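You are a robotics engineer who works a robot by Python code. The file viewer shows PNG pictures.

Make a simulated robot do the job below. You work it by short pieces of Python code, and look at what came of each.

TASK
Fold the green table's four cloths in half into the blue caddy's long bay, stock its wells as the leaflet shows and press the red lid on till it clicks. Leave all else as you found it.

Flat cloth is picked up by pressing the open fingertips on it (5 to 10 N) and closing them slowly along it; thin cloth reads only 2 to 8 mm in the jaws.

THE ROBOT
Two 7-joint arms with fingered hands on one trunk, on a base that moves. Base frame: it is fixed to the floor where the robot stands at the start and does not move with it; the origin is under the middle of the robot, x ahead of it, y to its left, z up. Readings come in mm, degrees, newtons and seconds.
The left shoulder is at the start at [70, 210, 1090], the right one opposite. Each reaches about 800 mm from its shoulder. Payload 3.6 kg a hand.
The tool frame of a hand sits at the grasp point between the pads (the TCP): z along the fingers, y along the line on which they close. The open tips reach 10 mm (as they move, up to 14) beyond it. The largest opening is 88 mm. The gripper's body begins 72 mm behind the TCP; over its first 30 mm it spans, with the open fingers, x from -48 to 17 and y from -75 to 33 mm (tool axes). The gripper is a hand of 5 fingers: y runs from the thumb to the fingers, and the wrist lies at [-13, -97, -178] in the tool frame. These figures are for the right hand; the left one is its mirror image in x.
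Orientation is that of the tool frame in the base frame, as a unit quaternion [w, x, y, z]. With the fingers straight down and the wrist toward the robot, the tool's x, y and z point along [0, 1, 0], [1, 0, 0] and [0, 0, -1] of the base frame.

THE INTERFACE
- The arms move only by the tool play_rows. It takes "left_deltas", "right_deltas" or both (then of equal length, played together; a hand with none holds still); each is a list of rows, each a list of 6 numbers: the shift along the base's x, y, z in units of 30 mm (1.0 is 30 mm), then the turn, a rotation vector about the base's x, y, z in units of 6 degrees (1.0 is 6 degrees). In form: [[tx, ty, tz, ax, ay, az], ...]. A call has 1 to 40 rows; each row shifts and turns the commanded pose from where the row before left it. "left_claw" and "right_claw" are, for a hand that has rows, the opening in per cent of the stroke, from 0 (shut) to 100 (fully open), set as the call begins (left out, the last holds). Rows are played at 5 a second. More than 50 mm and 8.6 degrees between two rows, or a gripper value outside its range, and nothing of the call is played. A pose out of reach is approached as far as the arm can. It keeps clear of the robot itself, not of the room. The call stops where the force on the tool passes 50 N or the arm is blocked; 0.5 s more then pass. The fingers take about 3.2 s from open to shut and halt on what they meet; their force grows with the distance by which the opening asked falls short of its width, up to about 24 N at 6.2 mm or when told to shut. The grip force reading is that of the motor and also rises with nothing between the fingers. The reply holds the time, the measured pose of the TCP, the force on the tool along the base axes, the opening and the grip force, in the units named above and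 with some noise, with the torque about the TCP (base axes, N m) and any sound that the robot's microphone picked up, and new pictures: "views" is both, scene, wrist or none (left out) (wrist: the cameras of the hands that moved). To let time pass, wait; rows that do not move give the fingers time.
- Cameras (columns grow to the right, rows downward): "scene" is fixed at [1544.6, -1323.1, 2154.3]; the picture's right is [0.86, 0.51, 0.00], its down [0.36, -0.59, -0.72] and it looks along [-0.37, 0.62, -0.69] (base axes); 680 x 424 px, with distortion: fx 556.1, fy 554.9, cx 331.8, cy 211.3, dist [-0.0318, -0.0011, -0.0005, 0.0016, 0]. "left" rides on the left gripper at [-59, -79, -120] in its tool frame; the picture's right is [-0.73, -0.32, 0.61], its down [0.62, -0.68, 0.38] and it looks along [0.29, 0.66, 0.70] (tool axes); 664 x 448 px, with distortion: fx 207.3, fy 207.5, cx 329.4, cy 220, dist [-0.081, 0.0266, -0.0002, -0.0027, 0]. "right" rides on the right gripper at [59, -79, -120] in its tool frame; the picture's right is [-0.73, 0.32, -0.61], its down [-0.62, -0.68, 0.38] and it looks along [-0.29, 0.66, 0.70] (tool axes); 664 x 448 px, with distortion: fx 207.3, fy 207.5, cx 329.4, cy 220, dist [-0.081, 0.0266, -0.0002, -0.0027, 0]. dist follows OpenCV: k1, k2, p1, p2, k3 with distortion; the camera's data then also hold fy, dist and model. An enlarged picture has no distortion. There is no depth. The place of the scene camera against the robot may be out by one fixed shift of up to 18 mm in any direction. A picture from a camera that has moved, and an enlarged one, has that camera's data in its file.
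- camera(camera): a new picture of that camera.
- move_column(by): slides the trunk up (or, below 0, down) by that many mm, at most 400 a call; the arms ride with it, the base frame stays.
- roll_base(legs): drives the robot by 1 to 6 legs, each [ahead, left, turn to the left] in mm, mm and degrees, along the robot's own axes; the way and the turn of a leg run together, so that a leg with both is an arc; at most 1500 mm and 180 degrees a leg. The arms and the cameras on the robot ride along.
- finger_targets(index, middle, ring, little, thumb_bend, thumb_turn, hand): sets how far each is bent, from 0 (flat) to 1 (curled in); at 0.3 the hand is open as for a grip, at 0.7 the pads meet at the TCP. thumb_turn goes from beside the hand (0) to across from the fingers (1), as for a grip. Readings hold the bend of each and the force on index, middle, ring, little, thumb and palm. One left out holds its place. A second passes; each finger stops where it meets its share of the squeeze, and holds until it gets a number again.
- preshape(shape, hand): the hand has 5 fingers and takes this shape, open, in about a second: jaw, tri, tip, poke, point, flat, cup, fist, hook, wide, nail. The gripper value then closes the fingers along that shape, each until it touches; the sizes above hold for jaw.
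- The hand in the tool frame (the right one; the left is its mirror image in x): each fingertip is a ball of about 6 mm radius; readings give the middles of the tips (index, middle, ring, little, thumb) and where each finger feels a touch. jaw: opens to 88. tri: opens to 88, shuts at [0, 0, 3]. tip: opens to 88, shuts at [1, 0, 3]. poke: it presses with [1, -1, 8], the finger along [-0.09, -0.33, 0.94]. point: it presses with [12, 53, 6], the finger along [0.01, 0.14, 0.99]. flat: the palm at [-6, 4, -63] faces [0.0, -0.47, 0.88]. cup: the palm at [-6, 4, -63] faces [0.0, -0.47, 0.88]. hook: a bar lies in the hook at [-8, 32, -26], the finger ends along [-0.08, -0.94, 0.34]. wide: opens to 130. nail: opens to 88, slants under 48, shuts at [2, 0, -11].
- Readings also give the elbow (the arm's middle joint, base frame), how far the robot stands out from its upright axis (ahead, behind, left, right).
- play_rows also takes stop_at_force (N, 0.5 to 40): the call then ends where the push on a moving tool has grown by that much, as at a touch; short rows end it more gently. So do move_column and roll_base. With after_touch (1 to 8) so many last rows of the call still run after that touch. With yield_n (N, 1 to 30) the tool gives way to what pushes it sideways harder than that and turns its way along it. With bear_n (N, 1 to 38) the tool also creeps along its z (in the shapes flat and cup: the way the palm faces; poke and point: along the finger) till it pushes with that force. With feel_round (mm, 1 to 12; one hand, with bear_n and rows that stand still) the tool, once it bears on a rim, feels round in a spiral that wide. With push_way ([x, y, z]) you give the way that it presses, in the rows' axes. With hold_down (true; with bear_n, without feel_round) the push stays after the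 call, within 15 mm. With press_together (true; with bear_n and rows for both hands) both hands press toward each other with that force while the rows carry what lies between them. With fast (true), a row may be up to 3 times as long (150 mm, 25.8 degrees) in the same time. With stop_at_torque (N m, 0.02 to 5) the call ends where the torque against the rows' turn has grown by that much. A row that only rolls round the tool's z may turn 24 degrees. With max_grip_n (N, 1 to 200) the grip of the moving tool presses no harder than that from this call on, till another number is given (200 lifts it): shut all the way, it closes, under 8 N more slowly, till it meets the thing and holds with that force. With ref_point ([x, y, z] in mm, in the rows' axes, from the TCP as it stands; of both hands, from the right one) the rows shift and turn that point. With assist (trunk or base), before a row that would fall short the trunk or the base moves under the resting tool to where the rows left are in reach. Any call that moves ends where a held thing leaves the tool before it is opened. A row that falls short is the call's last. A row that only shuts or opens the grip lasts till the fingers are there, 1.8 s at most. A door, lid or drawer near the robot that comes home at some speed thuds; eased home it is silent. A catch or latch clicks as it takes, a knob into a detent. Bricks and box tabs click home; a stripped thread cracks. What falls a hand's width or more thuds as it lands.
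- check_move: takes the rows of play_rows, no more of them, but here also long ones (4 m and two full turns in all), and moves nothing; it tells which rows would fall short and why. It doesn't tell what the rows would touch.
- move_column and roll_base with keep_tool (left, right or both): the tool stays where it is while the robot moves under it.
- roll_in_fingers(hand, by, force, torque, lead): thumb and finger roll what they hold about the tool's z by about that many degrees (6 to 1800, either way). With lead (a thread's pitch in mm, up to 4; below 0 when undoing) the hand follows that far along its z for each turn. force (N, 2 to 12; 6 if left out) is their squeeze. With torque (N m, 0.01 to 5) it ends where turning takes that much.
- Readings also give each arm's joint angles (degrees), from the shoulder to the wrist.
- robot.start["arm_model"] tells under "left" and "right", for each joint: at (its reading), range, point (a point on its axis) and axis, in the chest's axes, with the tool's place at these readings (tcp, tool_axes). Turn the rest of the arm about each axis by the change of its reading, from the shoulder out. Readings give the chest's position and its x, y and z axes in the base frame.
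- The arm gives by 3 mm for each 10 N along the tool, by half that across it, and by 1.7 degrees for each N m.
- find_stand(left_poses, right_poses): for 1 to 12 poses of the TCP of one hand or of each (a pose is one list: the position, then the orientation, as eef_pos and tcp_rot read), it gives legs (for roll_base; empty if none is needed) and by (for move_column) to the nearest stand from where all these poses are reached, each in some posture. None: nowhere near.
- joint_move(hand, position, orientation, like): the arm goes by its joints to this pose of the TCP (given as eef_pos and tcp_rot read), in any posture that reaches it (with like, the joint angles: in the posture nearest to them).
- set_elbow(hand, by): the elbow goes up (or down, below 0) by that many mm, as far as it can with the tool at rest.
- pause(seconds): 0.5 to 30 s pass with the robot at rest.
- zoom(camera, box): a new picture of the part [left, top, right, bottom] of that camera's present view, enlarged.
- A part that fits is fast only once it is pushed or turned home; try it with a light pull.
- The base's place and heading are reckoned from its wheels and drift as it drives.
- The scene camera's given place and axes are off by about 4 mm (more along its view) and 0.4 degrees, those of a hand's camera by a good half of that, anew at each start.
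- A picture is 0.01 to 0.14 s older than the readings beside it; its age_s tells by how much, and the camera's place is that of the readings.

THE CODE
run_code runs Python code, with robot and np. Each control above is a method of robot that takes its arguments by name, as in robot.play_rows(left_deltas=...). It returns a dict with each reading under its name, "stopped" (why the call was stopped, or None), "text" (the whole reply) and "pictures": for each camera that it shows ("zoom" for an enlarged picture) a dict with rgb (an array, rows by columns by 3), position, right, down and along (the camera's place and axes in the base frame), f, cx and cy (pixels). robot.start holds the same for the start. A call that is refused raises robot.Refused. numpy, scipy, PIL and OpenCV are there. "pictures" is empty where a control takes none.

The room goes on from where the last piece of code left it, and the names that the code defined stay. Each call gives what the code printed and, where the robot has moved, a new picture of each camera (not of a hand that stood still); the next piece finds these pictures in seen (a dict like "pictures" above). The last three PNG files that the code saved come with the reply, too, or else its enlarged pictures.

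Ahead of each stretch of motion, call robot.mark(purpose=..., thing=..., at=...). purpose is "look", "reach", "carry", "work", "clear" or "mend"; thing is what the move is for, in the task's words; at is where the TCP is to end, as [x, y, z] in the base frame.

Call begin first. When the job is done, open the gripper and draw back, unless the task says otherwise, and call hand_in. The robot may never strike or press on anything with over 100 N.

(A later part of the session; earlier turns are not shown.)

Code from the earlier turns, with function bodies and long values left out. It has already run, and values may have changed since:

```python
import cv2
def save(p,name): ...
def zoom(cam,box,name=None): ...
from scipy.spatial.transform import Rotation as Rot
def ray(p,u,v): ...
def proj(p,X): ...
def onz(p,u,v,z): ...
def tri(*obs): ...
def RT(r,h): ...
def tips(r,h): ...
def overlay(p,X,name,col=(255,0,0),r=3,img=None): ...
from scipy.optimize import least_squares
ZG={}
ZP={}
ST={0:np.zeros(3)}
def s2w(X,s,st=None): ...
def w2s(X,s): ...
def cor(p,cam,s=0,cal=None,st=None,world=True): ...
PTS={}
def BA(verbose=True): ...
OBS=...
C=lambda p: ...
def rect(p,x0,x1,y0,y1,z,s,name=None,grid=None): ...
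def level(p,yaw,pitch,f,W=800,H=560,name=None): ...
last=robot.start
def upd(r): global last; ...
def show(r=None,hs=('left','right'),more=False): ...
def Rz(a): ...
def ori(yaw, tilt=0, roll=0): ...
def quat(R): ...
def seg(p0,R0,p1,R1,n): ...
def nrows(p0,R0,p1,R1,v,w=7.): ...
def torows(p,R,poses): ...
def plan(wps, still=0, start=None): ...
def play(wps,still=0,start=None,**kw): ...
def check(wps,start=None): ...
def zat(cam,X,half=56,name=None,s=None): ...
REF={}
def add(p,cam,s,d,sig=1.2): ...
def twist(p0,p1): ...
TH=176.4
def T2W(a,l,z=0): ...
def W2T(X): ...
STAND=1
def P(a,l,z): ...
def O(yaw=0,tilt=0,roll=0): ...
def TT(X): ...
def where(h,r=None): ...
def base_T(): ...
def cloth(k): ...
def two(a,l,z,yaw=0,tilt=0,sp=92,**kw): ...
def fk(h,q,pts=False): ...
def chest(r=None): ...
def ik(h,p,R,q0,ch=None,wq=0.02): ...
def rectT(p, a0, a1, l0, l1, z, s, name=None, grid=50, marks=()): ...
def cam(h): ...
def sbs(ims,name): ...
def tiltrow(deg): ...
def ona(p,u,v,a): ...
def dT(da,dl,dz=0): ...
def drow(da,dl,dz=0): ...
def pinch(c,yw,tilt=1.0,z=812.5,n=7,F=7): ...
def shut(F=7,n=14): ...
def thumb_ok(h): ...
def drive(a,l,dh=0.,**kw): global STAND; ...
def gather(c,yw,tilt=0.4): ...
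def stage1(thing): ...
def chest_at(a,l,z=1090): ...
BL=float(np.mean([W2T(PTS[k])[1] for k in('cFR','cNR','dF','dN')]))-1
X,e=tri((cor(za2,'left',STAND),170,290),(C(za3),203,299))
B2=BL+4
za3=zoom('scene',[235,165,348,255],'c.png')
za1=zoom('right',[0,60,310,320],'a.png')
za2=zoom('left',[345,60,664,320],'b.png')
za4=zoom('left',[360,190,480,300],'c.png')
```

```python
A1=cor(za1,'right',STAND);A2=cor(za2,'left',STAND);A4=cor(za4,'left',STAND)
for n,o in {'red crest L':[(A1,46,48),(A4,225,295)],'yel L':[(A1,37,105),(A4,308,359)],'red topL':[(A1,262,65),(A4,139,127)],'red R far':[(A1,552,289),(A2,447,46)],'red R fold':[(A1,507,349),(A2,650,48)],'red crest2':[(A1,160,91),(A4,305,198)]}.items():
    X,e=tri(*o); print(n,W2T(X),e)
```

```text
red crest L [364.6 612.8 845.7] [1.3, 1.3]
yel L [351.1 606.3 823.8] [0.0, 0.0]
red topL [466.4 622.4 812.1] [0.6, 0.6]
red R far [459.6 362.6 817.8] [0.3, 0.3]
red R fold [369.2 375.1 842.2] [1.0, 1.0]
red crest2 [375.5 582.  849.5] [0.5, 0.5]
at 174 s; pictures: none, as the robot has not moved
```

```python
def two2(a,z,tilt=10,**kw): return dict(left=(P(a,586,z),O(0,tilt)),right=(P(a,398,z),O(0,tilt)),**kw)
mv=[two2(420,885,v=32),two2(422,856,v=15),two2(405,847,v=9),two2(386,840,v=8)]
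r=robot.check_move(**plan(mv)); print(r['text'][:80])
robot.mark(purpose='work',thing='red cloth',at=mv[-1]['right'][0].round().tolist())
r=play(mv); show()
r=play([two2(380,870,v=15),dict(left=(P(360,640,930),O(8,6)),right=(P(365,335,930),O(0,6)),v=32)]); show()
za1=zoom('right',[0,60,310,320],'a.png');za2=zoom('left',[345,60,664,320],'b.png')
sbs([rectT(cam('right'),300,520,320,660,826,.6),rectT(cam('left'),300,520,320,660,826,.6)],'c.png')
```

```text
every row is in reach
left fingertips at the last pose, as now bent (base frame)
t 177.2 stopped None base [1315.3, -107.3, 175.6] chest z 1086.8
  left [786.5, -307.0, 840.9] [-0.06, -0.689, 0.72, 0.062] F [0.0, 0.4, 0.3] open 43.2 gf 0.1 ff [0.0, 0.0, 0.0, 0.0, 0.1, 0.1]
  right [794.8, -119.3, 840.6] [-0.061, -0.687, 0.721, 0.065] F [-0.4, -0.9, -0.3] open 43.6 gf 0.0 ff [0.0, 0.0, 0.0, 0.0, 0.0, 0.0]
t 179.0 stopped None base [1315.3, -107.3, 175.6] chest z 1086.7
  left [809.4, -361.9, 929.7] [0.041, 0.737, -0.674, -0.035] F [0.1, 0.1, 0.4] open 43.2 gf 0.1 ff [0.0, 0.0, 0.0, 0.0, 0.0, 0.0]
  right [818.7, -57.2, 929.2] [-0.033, -0.689, 0.723, 0.036] F [0.2, -0.2, -1.2] open 43.6 gf 0.0 ff [0.0, 0.1, 0.1, 0.1, 0.0, 0.0]
at 179 s; pictures: scene, right, left, a.png, b.png, c.png
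```

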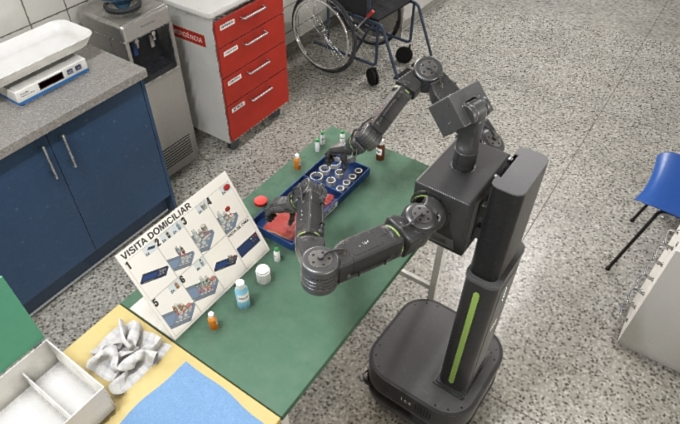

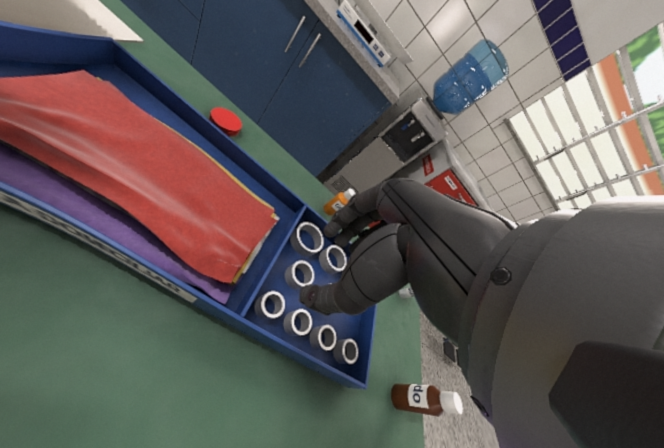

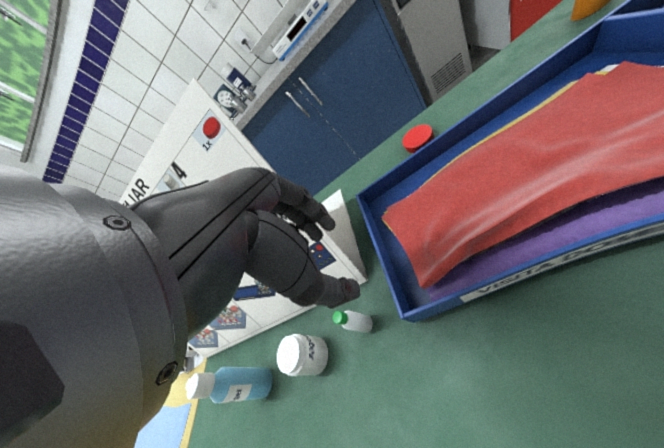

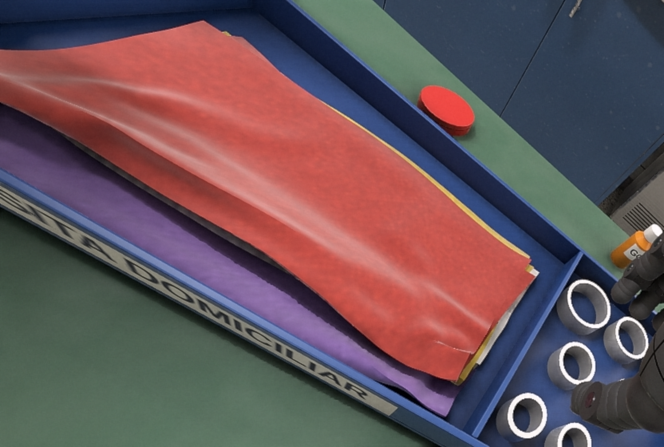

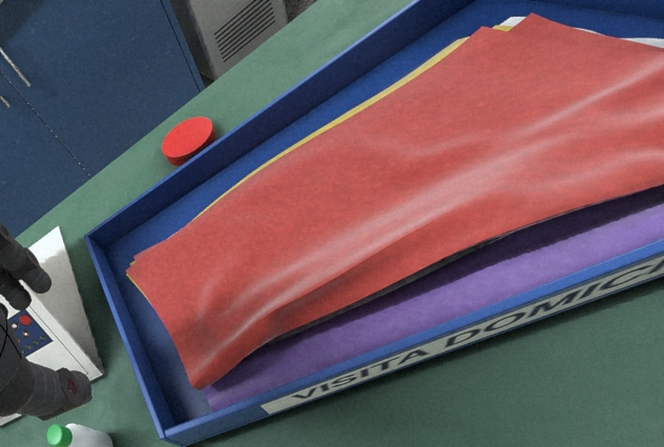

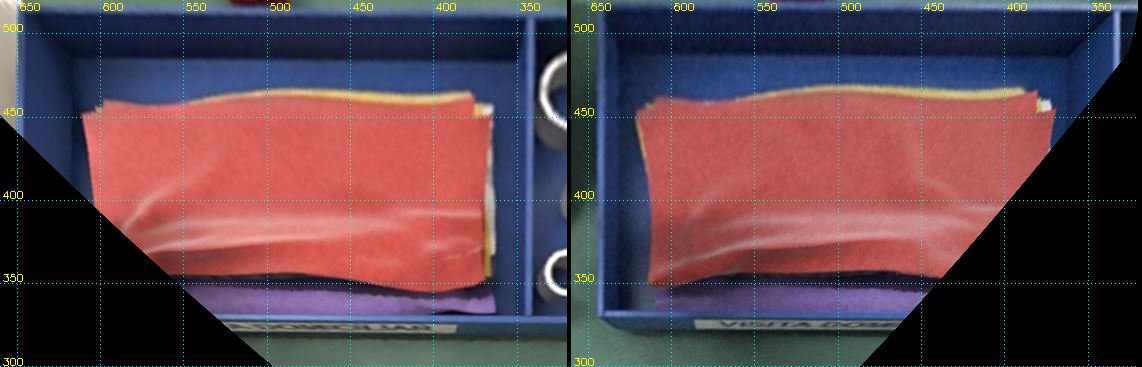

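```python
zw=zoom('right',[240,205,400,380]); zi=zoom('right',[370,360,490,440],'b.png'); zal=zoom('left',[170,310,390,420],'c.png')
sbs([rectT(cor(zw,'right',STAND),320,500,170,350,827.1,.3,grid=20),rectT(C(REF['wells']),320,500,170,350,827.1,.3,grid=20)],'a.png')
```

```text
at 179 s; pictures: b.png, c.png, a.png
```

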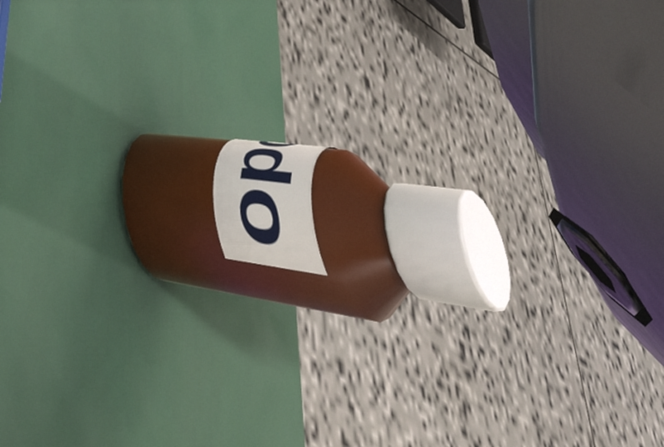

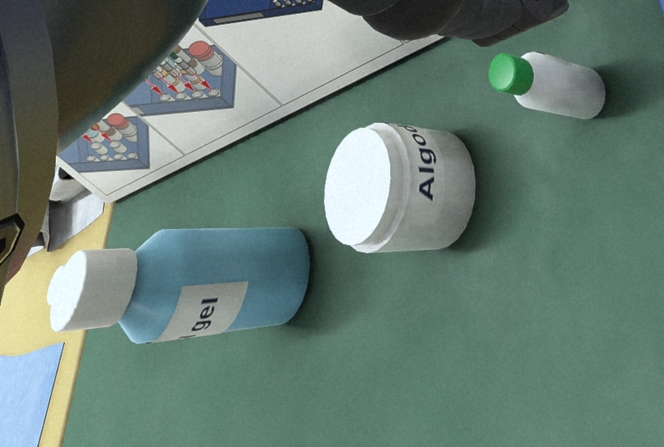

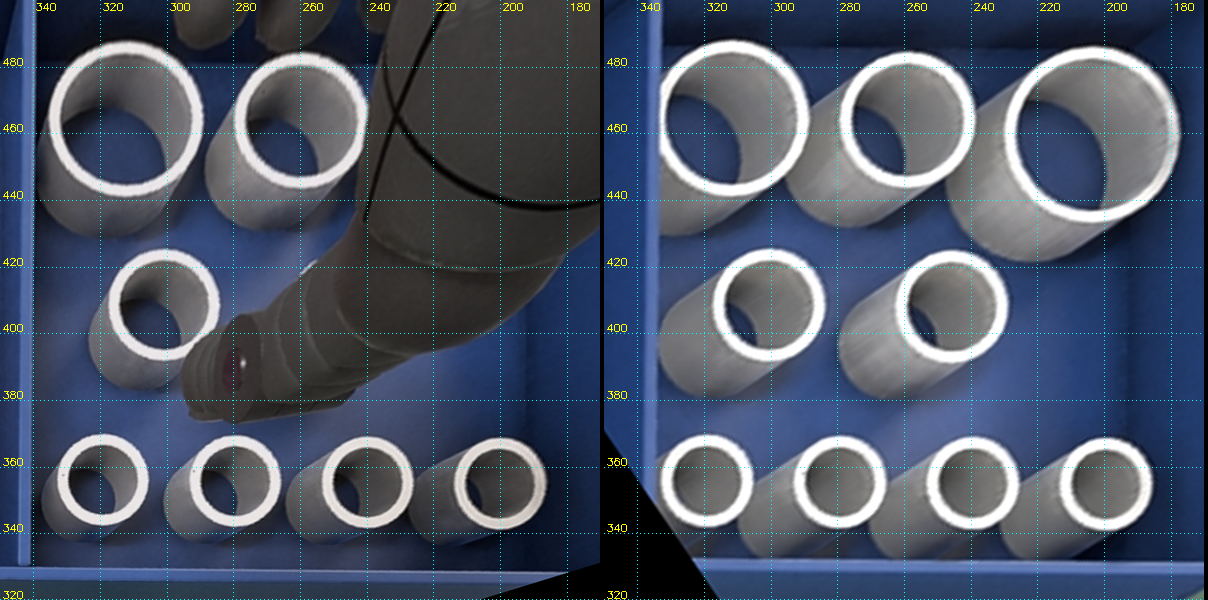

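```python
from scipy.ndimage import map_coordinates, gaussian_filter
def Tcam(p):
    q=dict(p); q['position']=W2T(p['position'])
    for k in('right','down','along'): q[k]=np.asarray(p[k])@Rz(TH)
    return q
def ZC(camn,X,half,name=None):
    # zoom centred on table-frame point X; returns camera in the table frame
    z=zat(camn,T2W(*X),half,name); return Tcam(cor(z,camn,STAND))
def mpts(m,prims,p):
    # m: dict with a,l,z (bottom centre), ta,tl (lean, deg) and dims
    ax=np.array([np.tan(np.radians(m.get('ta',0))),np.tan(np.radians(m.get('tl',0))),1]);ax/=np.linalg.norm(ax)
    o=np.array([m['a'],m['l'],m['z']]); d=p['position']-o; dp=d-ax*(d@ax); D=np.linalg.norm(dp); e1=dp/D; e2=np.cross(ax,e1)
    X=[];Tn=[];N=[];pol=[]
    for pr in prims:
        ev=lambda s: eval(s,{},dict(m)) if isinstance(s,str) else s
        r=ev(pr[1])
        if pr[0]=='line':
            ph=np.arccos(min(r/D,.99))
            for sg in(1,-1):
                n=np.cos(ph)*e1+sg*np.sin(ph)*e2
                for z in np.linspace(ev(pr[2]),ev(pr[3]),pr[4]): X.append(o+ax*z+r*n);Tn.append(ax);N.append(n);pol.append(0)
        else:
            for t in np.radians(np.linspace(pr[3],pr[4],pr[5])):
                n=np.cos(t)*e1+np.sin(t)*e2; X.append(o+ax*ev(pr[2])+r*n);Tn.append(np.cross(ax,n));N.append(n);pol.append(pr[6] if len(pr)>6 else 0)
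    return np.array(X),np.array(Tn),np.array(N),np.array(pol)
def fit(m,prims,pics,free,rngs=(4,2.5,1.5,1.0),prior={},thr=3.):
    m=dict(m); m0=dict(m)
    G=[gaussian_filter(p['rgb'].astype(float),(.8,.8,0)) for p in pics]
    for rng in rngs:
        E=[]
        for p,gi in zip(pics,G):
            X,Tn,N,pol=mpts(m,prims,p); x=proj(p,X); t=proj(p,X+.1*Tn)-x; t/=np.linalg.norm(t,axis=1)[:,None]; n=np.c_[t[:,1],-t[:,0]]
            n*=np.sign(((proj(p,X+.1*N)-x)*n).sum(1)+1e-9)[:,None]
            sc=np.median(p['f']/((X-p['position'])@p['along'])); w=max(rng*sc,2.); s=np.arange(-w-1,w+1.01,.25)
            prof=0
            for dt in(-1.5,0,1.5):
                U=x[:,None]+s[None,:,None]*n[:,None]+dt*t[:,None]
                prof=prof+np.stack([map_coordinates(gi[...,c],[U[...,1],U[...,0]],order=1,mode='nearest') for c in range(3)],-1)/3
            dg=(prof[:,8:]-prof[:,:-8])/2; s2=s[4:-4]; mag=np.linalg.norm(dg,axis=2)
            mag=np.where((pol[:,None]!=0)&(np.sign(dg.sum(2))!=pol[:,None]),0,mag)
            k=(mag*np.exp(-.5*(s2/w)**2)).argmax(1); i=np.arange(len(k)); H,W=gi.shape[:2]
            ok=(mag[i,k]>thr)&(k>0)&(k<len(s2)-1)&(x[:,0]>3)&(x[:,0]<W-4)&(x[:,1]>3)&(x[:,1]<H-4)
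            E.append((x+s2[k][:,None]*n,n,ok,sc))
        def res(v):
            mm=dict(m);mm.update(zip(free,v)); r=[]
            for p,(e,n,ok,sc) in zip(pics,E): r.append((((proj(p,mpts(mm,prims,p)[0])-e)*n).sum(1)/sc)[ok])
            r.append([(mm[k]-m0[k])/sg*.25 for k,sg in prior.items()]); return np.concatenate(r)
        sol=least_squares(res,[m.get(k,0.) for k in free],loss='cauchy',f_scale=max(.2,rng/5),diff_step=None,x_scale=1.); m.update(zip(free,sol.x))
    r=np.abs(sol.fun); m['_q']=(int((r<.4).sum()),len(r),round(float(np.median(r)),2)); return m
def draw(p,ms,crop=None):
    im=np.ascontiguousarray(p['rgb']).astype('uint8').copy()
    for m,prims,col in ms:
        for u,v in proj(p,mpts(m,prims,p)[0]):
            if abs(u)<3000 and abs(v)<3000: cv2.circle(im,(int(round(u*8)),int(round(v*8))),9,col,-1,cv2.LINE_AA,3)
    return im
def pm(m): return {k:(round(float(v),2) if k!='_q' else v) for k,v in m.items()}
RING=[('arc','r',0,0,350,36,1),('arc','r+3',0,0,350,36,-1)]
BOT=[('line','r',4,'hb-2',14),('arc','r-0.3',0.8,-70,70,14),('line','rc','h-hc+3','h-2',5),('arc','rc-0.3','h-0.3',110,250,10)]
RED=(255,0,0);YEL=(255,255,0)
WR={'alW':20,'brW':17,'jarW':23,'orA':13.5,'orB':13.5,'s1':10.5,'s2':10.5,'s3':10.5,'s4':10.5}
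pw=Tcam(cor(zw,'right',STAND)); ps=Tcam(C(REF['wells'])); WL={}
for k in WR:
    X=W2T(PTS[k]); m=dict(a=X[0],l=X[1],z=827.1,r=WR[k])
    m1=fit(m,RING,[pw],['a','l','r'],(1.5,1,.8)); m2=fit(m,RING,[ps],['a','l','r'],(1.5,1,.8)); WL[k]=m2; print(k,pm(m1),pm(m2))
pi_=Tcam(cor(zi,'right',STAND)); pa=Tcam(cor(zal,'left',STAND))
X=W2T(PTS['iod']); mi=fit(dict(a=X[0],l=X[1],z=800.5,r=16,hb=62,rc=10.5,hc=18,h=91),BOT,[pi_],['a','l','r','rc','h']); print(pm(mi))
mi2=fit(dict(a=X[0],l=X[1],z=800.5,r=16,hb=62,rc=10.5,hc=18,h=91),BOT,[ps],['a','l','r','rc','h']); print(pm(mi2))
X=W2T(PTS['alc']); ma=fit(dict(a=X[0],l=X[1],z=800.5,r=19,hb=70,rc=12.5,hc=20,h=104),BOT,[pa],['a','l','r','rc','h']); print(pm(ma))
ps2=Tcam(C(REF['left_items'])); ma2=fit(dict(a=X[0],l=X[1],z=800.5,r=19,hb=70,rc=12.5,hc=20,h=104),BOT,[ps2],['a','l','r','rc','h']); print(pm(ma2))
sbs([draw(pi_,[(mi,BOT,RED)]),draw(pa,[(ma,BOT,RED)])],'a.png'); sbs([draw(ps,[(mi2,BOT,RED)]+[(WL[k],RING,RED) for k in WL]),draw(ps2,[(ma2,BOT,RED)])],'b.png')
```

```text
alW {'a': 464.4, 'l': 312.26, 'z': 827.1, 'r': 19.96, '_q': (71, 72, 0.15)} {'a': 464.67, 'l': 311.83, 'z': 827.1, 'r': 20.0, '_q': (69, 72, 0.14)}
brW {'a': 463.85, 'l': 259.75, 'z': 827.1, 'r': 16.92, '_q': (71, 72, 0.15)} {'a': 464.18, 'l': 259.07, 'z': 827.1, 'r': 17.04, '_q': (72, 72, 0.14)}
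jarW {'a': 463.26, 'l': 201.38, 'z': 827.1, 'r': 24.98, '_q': (7, 10, 0.16)} {'a': 459.77, 'l': 203.71, 'z': 827.1, 'r': 23.06, '_q': (72, 72, 0.15)}
orA {'a': 408.2, 'l': 243.15, 'z': 827.1, 'r': 15.41, '_q': (14, 24, 0.34)} {'a': 408.14, 'l': 245.83, 'z': 827.1, 'r': 13.57, '_q': (71, 72, 0.14)}
orB {'a': 408.71, 'l': 300.92, 'z': 827.1, 'r': 13.46, '_q': (69, 71, 0.09)} {'a': 408.56, 'l': 300.63, 'z': 827.1, 'r': 13.55, '_q': (72, 72, 0.15)}
s1 {'a': 355.03, 'l': 200.11, 'z': 827.1, 'r': 10.55, '_q': (72, 72, 0.12)} {'a': 354.84, 'l': 199.57, 'z': 827.1, 'r': 10.55, '_q': (72, 72, 0.14)}
s2 {'a': 355.42, 'l': 239.83, 'z': 827.1, 'r': 10.54, '_q': (72, 72, 0.11)} {'a': 355.2, 'l': 239.51, 'z': 827.1, 'r': 10.54, '_q': (72, 72, 0.15)}
s3 {'a': 355.81, 'l': 279.56, 'z': 827.1, 'r': 10.53, '_q': (72, 72, 0.11)} {'a': 355.48, 'l': 279.35, 'z': 827.1, 'r': 10.58, '_q': (72, 72, 0.15)}
s4 {'a': 356.2, 'l': 319.24, 'z': 827.1, 'r': 10.53, '_q': (72, 72, 0.09)} {'a': 355.86, 'l': 319.21, 'z': 827.1, 'r': 10.57, '_q': (72, 72, 0.11)}
{'a': 340.14, 'l': 68.4, 'z': 800.5, 'r': 15.68, 'hb': 62.0, 'rc': 10.42, 'hc': 18.0, 'h': 92.25, '_q': (53, 61, 0.09)}
{'a': 340.71, 'l': 66.12, 'z': 800.5, 'r': 15.58, 'hb': 62.0, 'rc': 10.72, 'hc': 18.0, 'h': 91.05, '_q': (55, 62, 0.14)}
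{'a': 319.17, 'l': 890.28, 'z': 800.5, 'r': 19.31, 'hb': 70.0, 'rc': 12.62, 'hc': 20.0, 'h': 104.31, '_q': (57, 59, 0.07)}
{'a': 319.65, 'l': 886.55, 'z': 800.5, 'r': 19.05, 'hb': 70.0, 'rc': 12.41, 'hc': 20.0, 'h': 103.14, '_q': (62, 62, 0.02)}
at 179 s; pictures: a.png, b.png
```

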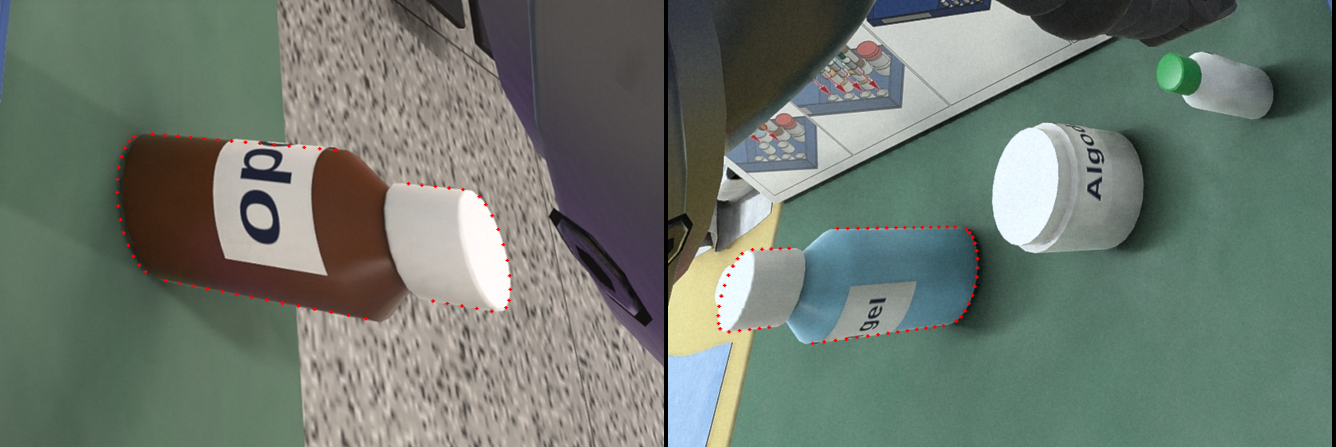

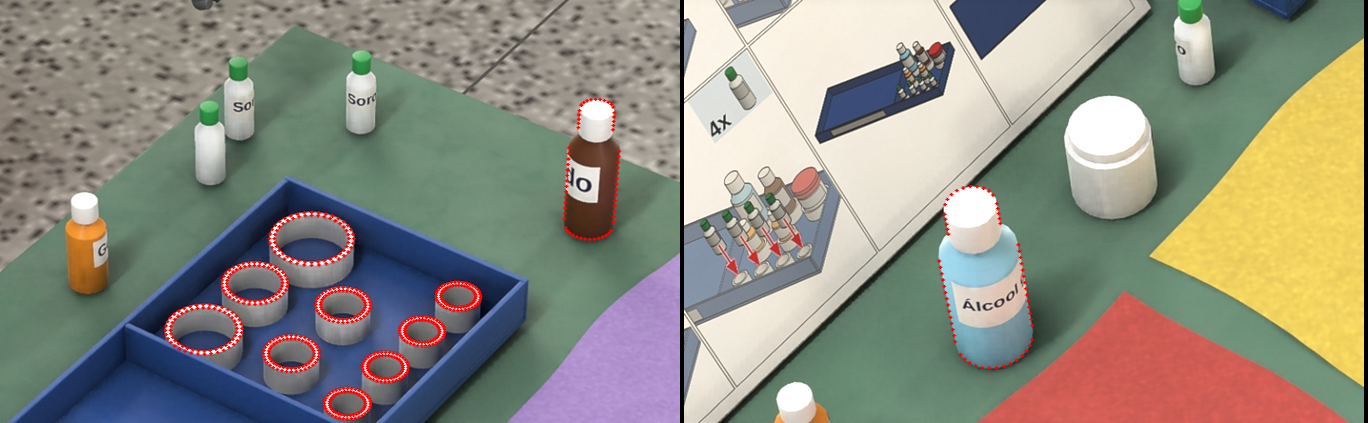

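```python
def H(h,a,l,z,yaw=0,tilt=0,roll=0,**kw): return {h:(P(a,l,z),O(yaw,tilt,roll)),**kw}
def both(x,y,**kw): return {**x,**y,**kw}
def offs(h,yaw,x=-1.5):
    # TCP offset (a,l) so that a thing sits at tool x (right hand; mirrored for the left)
    sx=x if h=='right' else -x
    return -sx*np.array([-np.sin(np.radians(yaw)),np.cos(np.radians(yaw))])
ga=np.array([319.2,889.5])+offs('left',25); gi=np.array([340.2,68.])+offs('right',-10)
mv=[both(H('left',335,780,945,18,2),H('right',350,190,935,-5,2),v=42),both(H('left',*ga,930,25),H('right',*gi,918,-10),v=30)]
r=robot.check_move(**plan(mv+[both(H('left',*ga,896,25),H('right',*gi,885,-10))])); print(r['text'][:200])
robot.mark(purpose='reach',thing='alcohol and iodine bottles',at=P(*ga,896).round().tolist())
r=play(mv); show(more=True); print(where('left'),where('right'))
pa=ZC('left',[319,889,860],75); pi_=ZC('right',[340,68,850],75)
ma.update(r=19.1,rc=12.5,h=103.6); mi.update(r=15.6,rc=10.5,h=91.7)
ma1=fit(ma,BOT,[pa],['a','l']); mi1=fit(mi,BOT,[pi_],['a','l']); print(pm(ma1),pm(mi1))
sbs([draw(pa,[(ma1,BOT,RED)]),draw(pi_,[(mi1,BOT,RED)])],'a.png')
```

```text
every row is in reach
left fingertips at the last pose, as now bent (base frame): [[810.0, -618.0, 893.0], [816.0, -631.0, 893.0], [821.0, -644.0, 896.0], [824.0, -656.0, 906.0], [865.0, -601.0, 893.0
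t 182.3 stopped None base [1315.3, -107.3, 175.6] chest z 1087.3
  left [837.7, -611.2, 930.2] [-0.003, 0.831, -0.556, 0.0] F [0.1, 0.9, 0.0] open 43.2 gf 0.0 ff [0.0, 0.1, 0.0, 0.0, 0.0, 0.0]
    joints [110.7, 99.0, -103.9, 106.8, 67.0, -67.1, 38.4] elbow [1222.0, -621.0, 1074.0] T [-0.11, 0.02, 0.07] tips [[-4.3, 28.1, 3.3], [9.0, 28.0, 3.8], [22.5, 28.2, 0.3], [35.9, 30.7, -10.2], [0.3, -28.9, 3.3]]
  right [855.8, 207.3, 919.5] [-0.001, -0.625, 0.781, 0.003] F [-0.1, -0.2, -0.6] open 43.6 gf 0.0 ff [0.0, 0.0, 0.0, 0.0, 0.1, 0.0]
    joints [120.5, 70.5, -122.4, 126.8, 60.1, -66.1, 71.7] elbow [1168.0, 395.0, 1138.0] T [0.02, 0.02, 0.0] tips [[5.2, 28.4, 3.1], [-9.0, 28.8, 3.5], [-23.2, 28.2, 0.2], [-36.5, 29.2, -9.6], [0.4, -29.4, 1.8]]
(array([320.3, 887.7, 930.2]), array([25.1, -0.3, -0.2])) (array([340.7,  69.3, 919.5]), array([-10. ,   0.3,  -0.1]))
{'a': 325.97, 'l': 901.37, 'z': 800.5, 'r': 19.1, 'hb': 70.0, 'rc': 12.5, 'hc': 20.0, 'h': 103.6, '_q': (3, 5, 0.3)} {'a': 341.82, 'l': 66.16, 'z': 800.5, 'r': 15.6, 'hb': 62.0, 'rc': 10.5, 'hc': 18.0, 'h': 91.7, '_q': (56, 62, 0.12)}
at 182 s; pictures: scene, right, left, a.png
```

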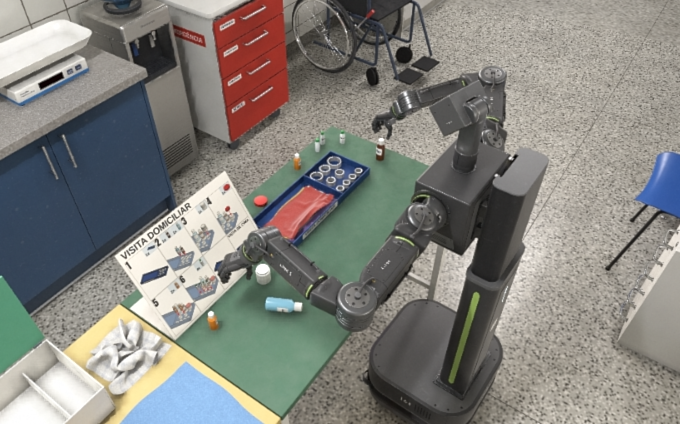

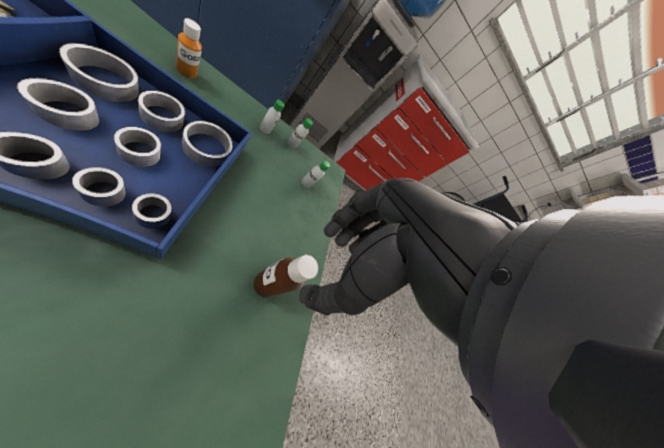

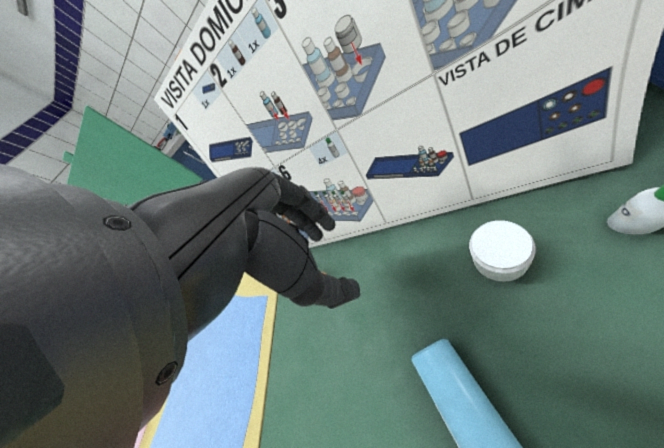

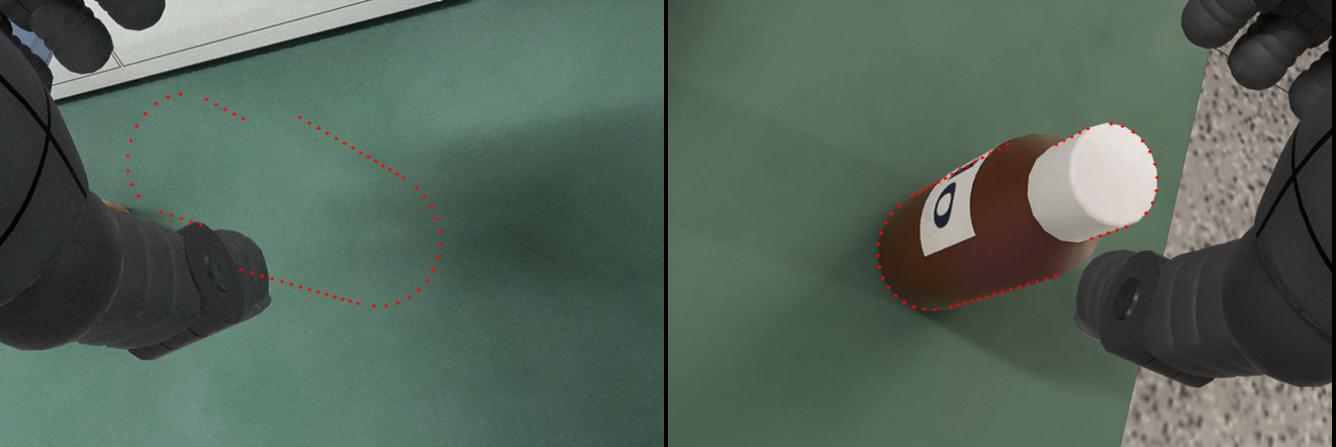

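```python
print([ln for ln in last['text'].split('\n') if not ln.startswith(('left_','right_'))])
zs5=zoom('scene',[200,250,320,335],'a.png'); zl11=zoom('left',[370,190,664,448],'b.png')
pS=Tcam(C(zs5)); pL=Tcam(cor(zl11,'left',STAND))
```

```text
['time_s: 182.3', "left joints allow a turn about the tool's z of: [80.0, -20.0]", "right joints allow a turn about the tool's z of: [70.0, -130.0]", 'trunk travel left (down, up): [-623.0, 317.0]', 'robot x, y, heading: [1315.3, -107.3, 175.6]', 'stands out: [540.0, 270.0, 600.0, 560.0]', 'chest position: [1313.8, -109.4, 1087.3]', 'chest axes: [[-0.997, 0.0776, -0.0017], [-0.0776, -0.997, -0.0005], [-0.0018, -0.0004, 1.0]]']
at 182 s; pictures: a.png, b.png
```

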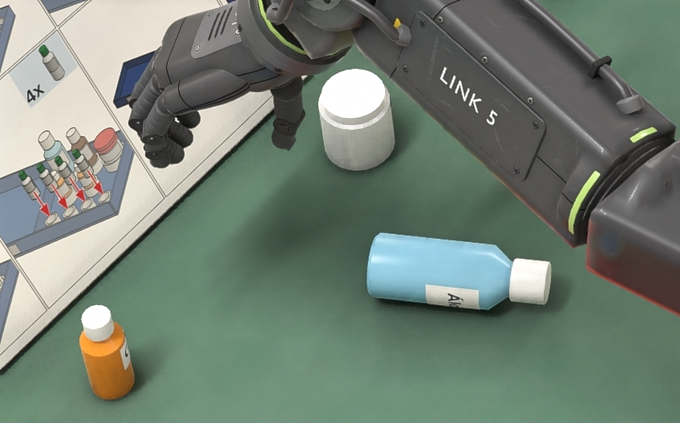

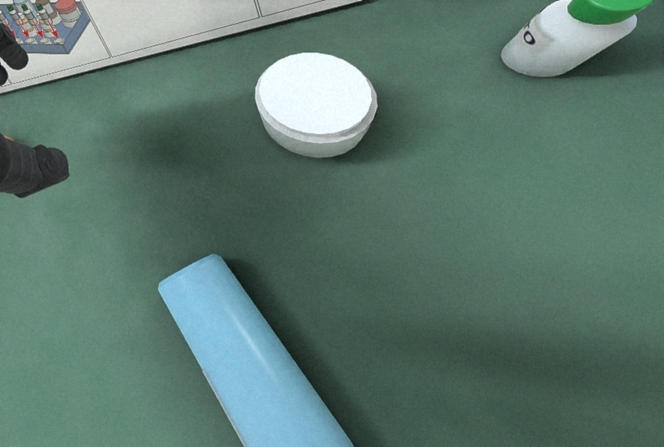

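```python
def maxis(m):
    if 'yaw' in m:
        y,e=np.radians([m['yaw'],m.get('el',0)]); return np.array([np.cos(e)*np.cos(y),np.cos(e)*np.sin(y),np.sin(e)])
    ax=np.array([np.tan(np.radians(m.get('ta',0))),np.tan(np.radians(m.get('tl',0))),1]); return ax/np.linalg.norm(ax)
def mpts(m,prims,p):
    ax=maxis(m)
    o=np.array([m['a'],m['l'],m['z']]); d=p['position']-o; dp=d-ax*(d@ax); D=np.linalg.norm(dp); e1=dp/D; e2=np.cross(ax,e1)
    X=[];Tn=[];N=[];pol=[]
    for pr in prims:
        ev=lambda s: eval(s,{},dict(m)) if isinstance(s,str) else s
        r=ev(pr[1])
        if pr[0]=='line':
            ph=np.arccos(min(r/D,.99))
            for sg in(1,-1):
                n=np.cos(ph)*e1+sg*np.sin(ph)*e2
                for z in np.linspace(ev(pr[2]),ev(pr[3]),pr[4]): X.append(o+ax*z+r*n);Tn.append(ax);N.append(n);pol.append(0)
        else:
            for t in np.radians(np.linspace(pr[3],pr[4],pr[5])):
                n=np.cos(t)*e1+np.sin(t)*e2; X.append(o+ax*ev(pr[2])+r*n);Tn.append(np.cross(ax,n));N.append(n);pol.append(pr[6] if len(pr)>6 else 0)
    return np.array(X),np.array(Tn),np.array(N),np.array(pol)
b0=onz(pS,376,265,819.5); b1=onz(pS,549,283,819.5); print(b0,b1,np.linalg.norm(b1-b0))
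d=b1-b0; ml=dict(ma,a=b0[0],l=b0[1],z=819.6,yaw=np.degrees(np.arctan2(d[1],d[0])),el=0)
m1=fit(ml,BOT,[pS],['a','l','yaw']); m2=fit(m1,BOT[:2],[pL],['a','l','yaw']); print(pm(m1),pm(m2))
sbs([draw(pS,[(m1,BOT,RED)]),draw(pL,[(m2,BOT,RED)])],'a.png')
RTW=lambda: Rz(TH-ST[STAND][2])   # table axes -> present base frame
def slant(u_yaw,phi):
    # left hand, index side toward the cap; returns tool axes in the table frame
    u=np.array([np.cos(np.radians(u_yaw)),np.sin(np.radians(u_yaw)),0]); up=np.array([0,0,1.])
    z=-np.cos(np.radians(phi))*up-np.sin(np.radians(phi))*u; x=-(np.cos(np.radians(phi))*u-np.sin(np.radians(phi))*up)
    return np.array([x,np.cross(z,x),z]).T,u
for phi in(0,30,45,60):
    Rt,u=slant(m1['yaw'],phi); cap=np.array([m1['a'],m1['l'],m1['z']])+u*94
    q,e=ik('left',P(*cap),RTW()@Rt,last['left_joint angles']); 
    Ru=Rot.from_rotvec(np.cross(u,[0,0,1.])*np.pi/2).as_matrix()@Rt
    out=[]
    for dy in(45,70,95,120):
        q2,e2=ik('left',P(464,312,905),RTW()@Rz(dy)@Ru,[95,40,-105,100,55,-50,80]); out.append((dy,q2.round().tolist(),round(e2,1)))
    print(phi,cap,Rt[:,1],q.round(),round(e,1),out)
```

```text
[253.7 856.  819.5] [161.4 808.8 819.5] 103.67452043323303
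{'a': 254.69, 'l': 856.16, 'z': 819.6, 'r': 19.1, 'hb': 70.0, 'rc': 12.5, 'hc': 20.0, 'h': 103.6, '_q': (50, 62, 0.14), 'yaw': -153.17, 'el': 0.0} {'a': 255.8, 'l': 858.57, 'z': 819.6, 'r': 19.1, 'hb': 70.0, 'rc': 12.5, 'hc': 20.0, 'h': 103.6, '_q': (38, 40, 0.06), 'yaw': -152.92, 'el': 0.0}
0 [170.8 813.7 819.6] [ 0.5 -0.9  0. ] [ 125.  121. -125.  109.  107.  -79.  -71.] 0.0 [(45, [81.0, 26.0, -114.0, 69.0, 47.0, 37.0, 128.0], np.float64(0.0)), (70, [36.0, 24.0, -48.0, 92.0, 41.0, -9.0, 91.0], np.float64(0.0)), (95, [41.0, 24.0, -65.0, 100.0, -36.0, -45.0, 170.0], np.float64(0.0)), (120, [41.0, 11.0, -69.0, 95.0, -45.0, -76.0, 170.0], np.float64(0.0))]
30 [170.8 813.7 819.6] [ 0.5 -0.9  0. ] [ 123.  140. -121.  124.   96.  -61.  -88.] 0.0 [(45, [64.0, 29.0, -68.0, 80.0, 101.0, -34.0, 33.0], np.float64(0.0)), (70, [66.0, 33.0, -78.0, 99.0, 31.0, -33.0, 115.0], np.float64(0.0)), (95, [68.0, 27.0, -83.0, 105.0, 7.0, -65.0, 146.0], np.float64(0.0)), (120, [28.0, -10.0, -38.0, 99.0, -38.0, -79.0, 113.0], np.float64(0.0))]
45 [170.8 813.7 819.6] [ 0.5 -0.9 -0. ] [  63.  126. -108.  128.   12.   13.   -3.] 0.0 [(45, [78.0, 30.0, -84.0, 83.0, 90.0, -34.0, 47.0], np.float64(0.0)), (70, [81.0, 31.0, -90.0, 98.0, 41.0, -44.0, 111.0], np.float64(0.0)), (95, [81.0, 23.0, -91.0, 102.0, 26.0, -72.0, 139.0], np.float64(0.0)), (120, [103.0, 6.0, -116.0, 92.0, 48.0, -79.0, 170.0], np.float64(14.9))]
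60 [170.8 813.7 819.6] [ 0.5 -0.9  0. ] [  86.  134. -126.  128.    9.   13.  -20.] 0.0 [(45, [88.0, 26.0, -94.0, 85.0, 79.0, -40.0, 57.0], np.float64(0.0)), (70, [91.0, 24.0, -97.0, 94.0, 51.0, -54.0, 104.0], np.float64(0.0)), (95, [91.0, 17.0, -97.0, 94.0, 44.0, -76.0, 130.0], np.float64(0.0)), (120, [108.0, 0.0, -119.0, 85.0, 66.0, -79.0, 159.0], np.float64(0.0))]
at 182 s; pictures: a.png
```

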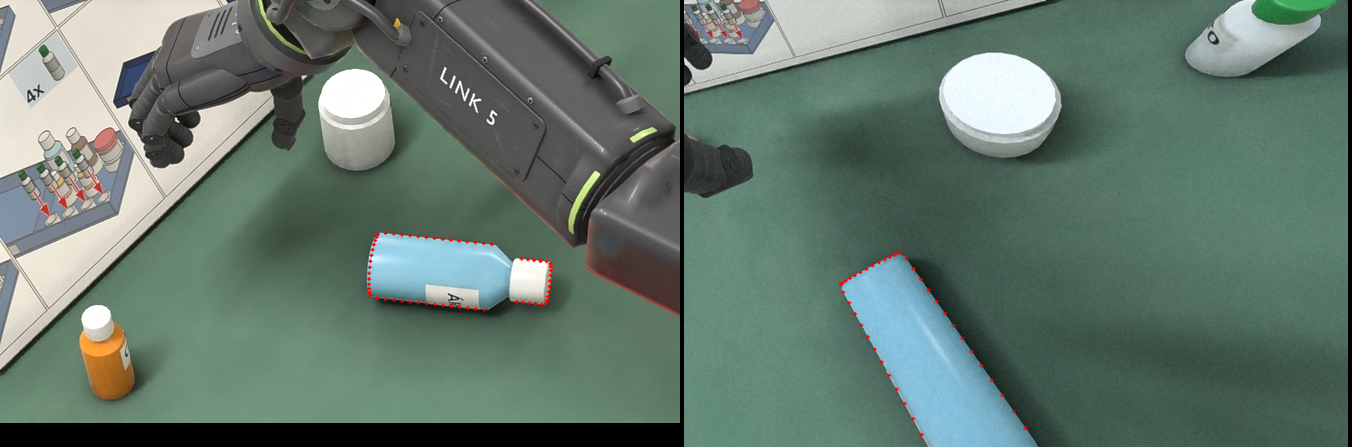

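```python
Rt,u=slant(-153.0,45); bb=np.array([255.3,857.5,819.6]); g0=bb+u*97.5+[0,0,0.8]
RL=RTW()@Rt
mv=[dict(left=(P(295,880,965),O(10,3)),v=18,w=6),dict(left=(P(g0[0]+15,g0[1]+10,930),RL),v=20,w=6.5),dict(left=(P(g0[0],g0[1],868),RL),v=15)]
r=check(mv+[dict(left=(P(*g0),RL))])
```

```text
every row is in reach
left fingertips at the last pose, as now bent (base frame): [[983.0, -517.0, 814.0], [974.0, -521.0, 824.0], [967.0, -525.0, 836.0], [965.0, -524.0, 853.0], [1004.0, -571.0, 818.0]]
at 182 s; pictures: scene
```

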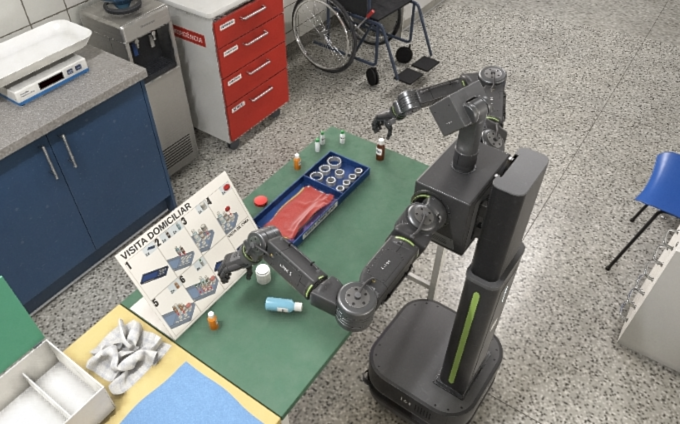

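```python
robot.mark(purpose='mend',thing='alcohol bottle',at=P(*g0).round().tolist())
r=upd(robot.preshape(shape='tri',hand='left')); show(hs=['left'],more=True)
r=play(mv[:2],left_claw=52); show(hs=['left'],more=True)
r=play(mv[2:]); show(hs=['left'],more=True); print(TT(last['left_eef_pos']),g0)
pL=ZC('left',bb+u*60,90); pS=ZC('scene',bb+u*60,56)
m2=fit(m2,BOT,[pL],['a','l','yaw']); m1=fit(m1,BOT,[pS],['a','l','yaw']); print(pm(m2),pm(m1))
sbs([draw(pS,[(m1,BOT,RED)]),draw(pL,[(m2,BOT,RED)])],'a.png')
```

```text
t 183.2 stopped None base [1315.3, -107.3, 175.6] chest z 1087.3
  left [837.6, -611.2, 930.3] [-0.002, 0.831, -0.556, 0.0] F [0.5, 0.5, -0.1] open 80.6 gf 0.0 ff [0.0, 0.1, 0.1, 0.1, 0.0, 0.1]
    joints [110.7, 99.0, -103.9, 106.8, 67.0, -67.1, 38.4] elbow [1222.0, -621.0, 1074.0] T [-0.07, 0.07, 0.03] tips [[-6.9, 45.6, 3.1], [6.4, 49.1, 2.5], [20.7, -5.8, -43.6], [31.5, -6.9, -47.1], [0.4, -49.2, 1.3]]
t 187.8 stopped None base [1315.3, -107.3, 175.6] chest z 1086.5
  left [978.4, -552.9, 930.0] [-0.373, -0.194, 0.904, -0.08] F [-0.6, 0.1, 4.0] open 45.4 gf 0.1 ff [0.0, 0.0, 0.1, 0.0, 0.0, 0.0]
    joints [116.9, 140.0, -102.2, 131.4, 103.8, -57.7, -89.0] elbow [1402.0, -546.0, 983.0] T [-0.12, -0.48, -0.01] tips [[-6.6, 29.2, 3.5], [6.5, 29.5, 2.5], [20.7, -5.7, -46.7], [29.7, -6.5, -52.0], [-0.4, -30.4, 2.1]]
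t 189.4 stopped None base [1315.3, -107.3, 175.6] chest z 1086.9
  left [992.7, -543.9, 867.6] [-0.374, -0.193, 0.904, -0.079] F [-0.2, -0.3, 4.6] open 45.4 gf 0.0 ff [0.0, 0.0, 0.0, 0.0, 0.0, 0.1]
    joints [105.0, 142.3, -111.9, 131.7, 106.8, -41.1, -101.4] elbow [1428.0, -538.0, 1018.0] T [-0.08, -0.48, -0.04] tips [[-6.6, 29.2, 3.5], [6.5, 29.5, 2.5], [20.7, -5.7, -46.7], [29.7, -6.5, -52.0], [-0.4, -30.4, 2.1]]
[168.6 813.2 867.6] [168.4 813.2 820.4]
{'a': 249.68, 'l': 856.6, 'z': 819.6, 'r': 19.1, 'hb': 70.0, 'rc': 12.5, 'hc': 20.0, 'h': 103.6, '_q': (40, 58, 0.27), 'yaw': -153.38, 'el': 0.0} {'a': 255.56, 'l': 856.7, 'z': 819.6, 'r': 19.1, 'hb': 70.0, 'rc': 12.5, 'hc': 20.0, 'h': 103.6, '_q': (50, 55, 0.13), 'yaw': -153.19, 'el': 0.0}
at 189 s; pictures: scene, left, a.png
```

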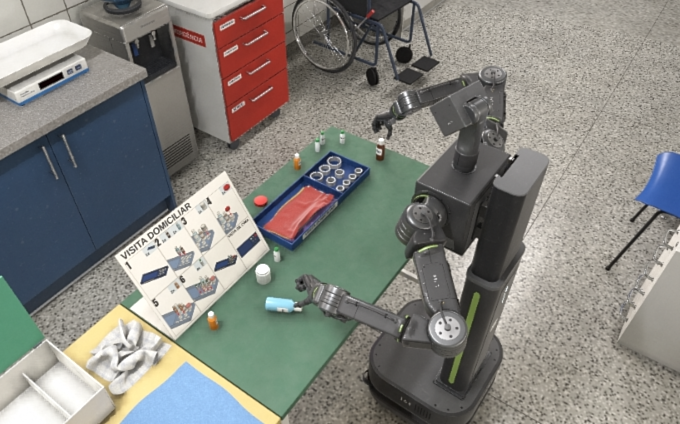

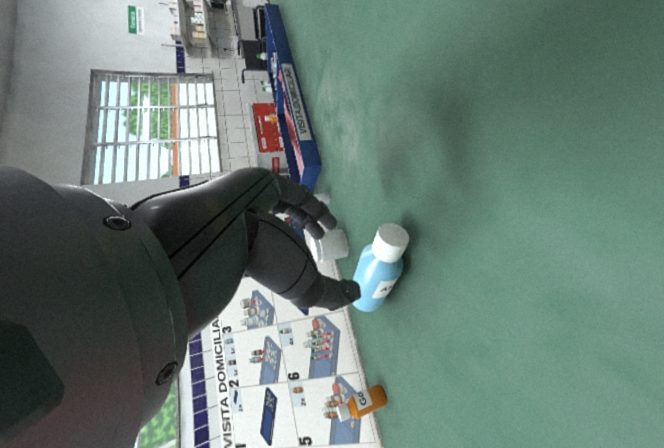

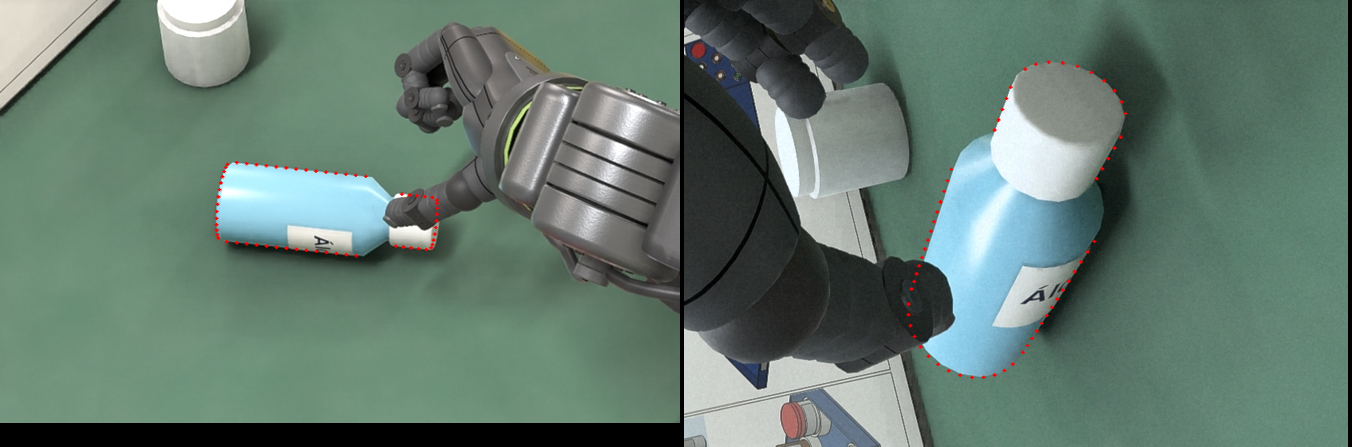

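```python
RAW={}
def ZC(camn,X,half,name=None):
    z=zat(camn,T2W(*X),half,name); q=Tcam(cor(z,camn,STAND)); q['raw']=(z,camn,STAND); return q
def recam(q):
    z,camn,s=q['raw']; p=Tcam(cor(z,camn,s)); p['raw']=q['raw']; return p
def addT(q,name,X,sig=1.):
    z,camn,s=q['raw']; u,v=proj(q,X)[0]; OBS.append((z,camn,s if camn!='scene' else 0,name,u,v,sig))
qL0=Tcam(cor(zl11,'left',STAND)); qL0['raw']=(zl11,'left',STAND)
qS=ZC('scene',bb+u*60,56); qL=ZC('left',bb+u*60,90)
for q,m,pr,fr,top in[(qL0,dict(m1,a=255.8,l=858.6),BOT[:2],['a','l','yaw'],False),(qS,m1,BOT,['a','l','yaw'],True),(qL,m2,BOT,['a','l','z','yaw','el'],True)]:
    mm=fit(m,pr,[q],fr,prior={'z':3,'el':1} if 'z' in fr else {}); print(pm(mm)); o=np.array([mm['a'],mm['l'],mm['z']])
    if q is not qL: addT(q,'alcB',o)
    else: addT(q,'alcB',o,3.)
    if top: addT(q,'alcT',o+maxis(mm)*mm['h'])
ZG.update(alcB='lie',alcT='lie'); ZP['lie']=(819.4,0.3)
qo=ZC('left',W2T(PTS['or2'])-[0,0,30],60); qj=ZC('left',[329,780,830],60); qw=ZC('left',[380,560,830],90)
sbs([overlay(qo,[W2T(PTS['or2'])],None),overlay(qj,[W2T(PTS['jar'])],None)],'a.png'); overlay(qw,[W2T(PTS[k]) for k in('cFR','cNR','salD')],'b.png')
draw(qL,[(mm,BOT,RED)]); g=BA(); print(W2T(PTS['alcB']),W2T(PTS['alcT']),TT(last['left_eef_pos']))
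```

```text
{'a': 255.81, 'l': 858.56, 'z': 819.6, 'r': 19.1, 'hb': 70.0, 'rc': 12.5, 'hc': 20.0, 'h': 103.6, '_q': (38, 40, 0.12), 'yaw': -152.93, 'el': 0.0}
{'a': 255.55, 'l': 856.7, 'z': 819.6, 'r': 19.1, 'hb': 70.0, 'rc': 12.5, 'hc': 20.0, 'h': 103.6, '_q': (50, 55, 0.13), 'yaw': -153.19, 'el': 0.0}
{'a': 251.36, 'l': 856.95, 'z': 818.04, 'r': 19.1, 'hb': 70.0, 'rc': 12.5, 'hc': 20.0, 'h': 103.6, '_q': (55, 59, 0.09), 'yaw': -152.85, 'el': 0.13}
{'scene': [-7.93, 8.5, 10.44, -0.15, 0.08, 0.12], 'left': [0.86, 5.21, 0.91, -0.22, 0.28, -0.16], 'right': [-3.98, -1.68, -3.94, -0.36, 0.26, 0.2]} {0: [0.0, 0.0, 0.0], 1: [-31.64, -7.83, -0.89], 2: [-35.36, -5.19, -1.2], 3: [-39.08, -1.82, -1.38], 4: [-29.68, -0.73, -0.91]} {'lie': np.float64(819.3), 'rim': np.float64(835.7), 'sal': np.float64(858.1), 'table': np.float64(801.3), 'well': np.float64(826.7)} rms 0.86
bad [('orA', 'right', [1.9, 2.7]), ('orB', 'right', [2.6, 1.3]), ('cNL', 'right', [1.0, 2.8]), ('salA', 'right', [-0.3, 2.5]), ('pFL', 'right', [-2.7, -0.6])]
[256.5 855.5 819.4] [164.  808.1 819. ] [171.9 809.3 867.6]
at 189 s; pictures: a.png, b.png
```

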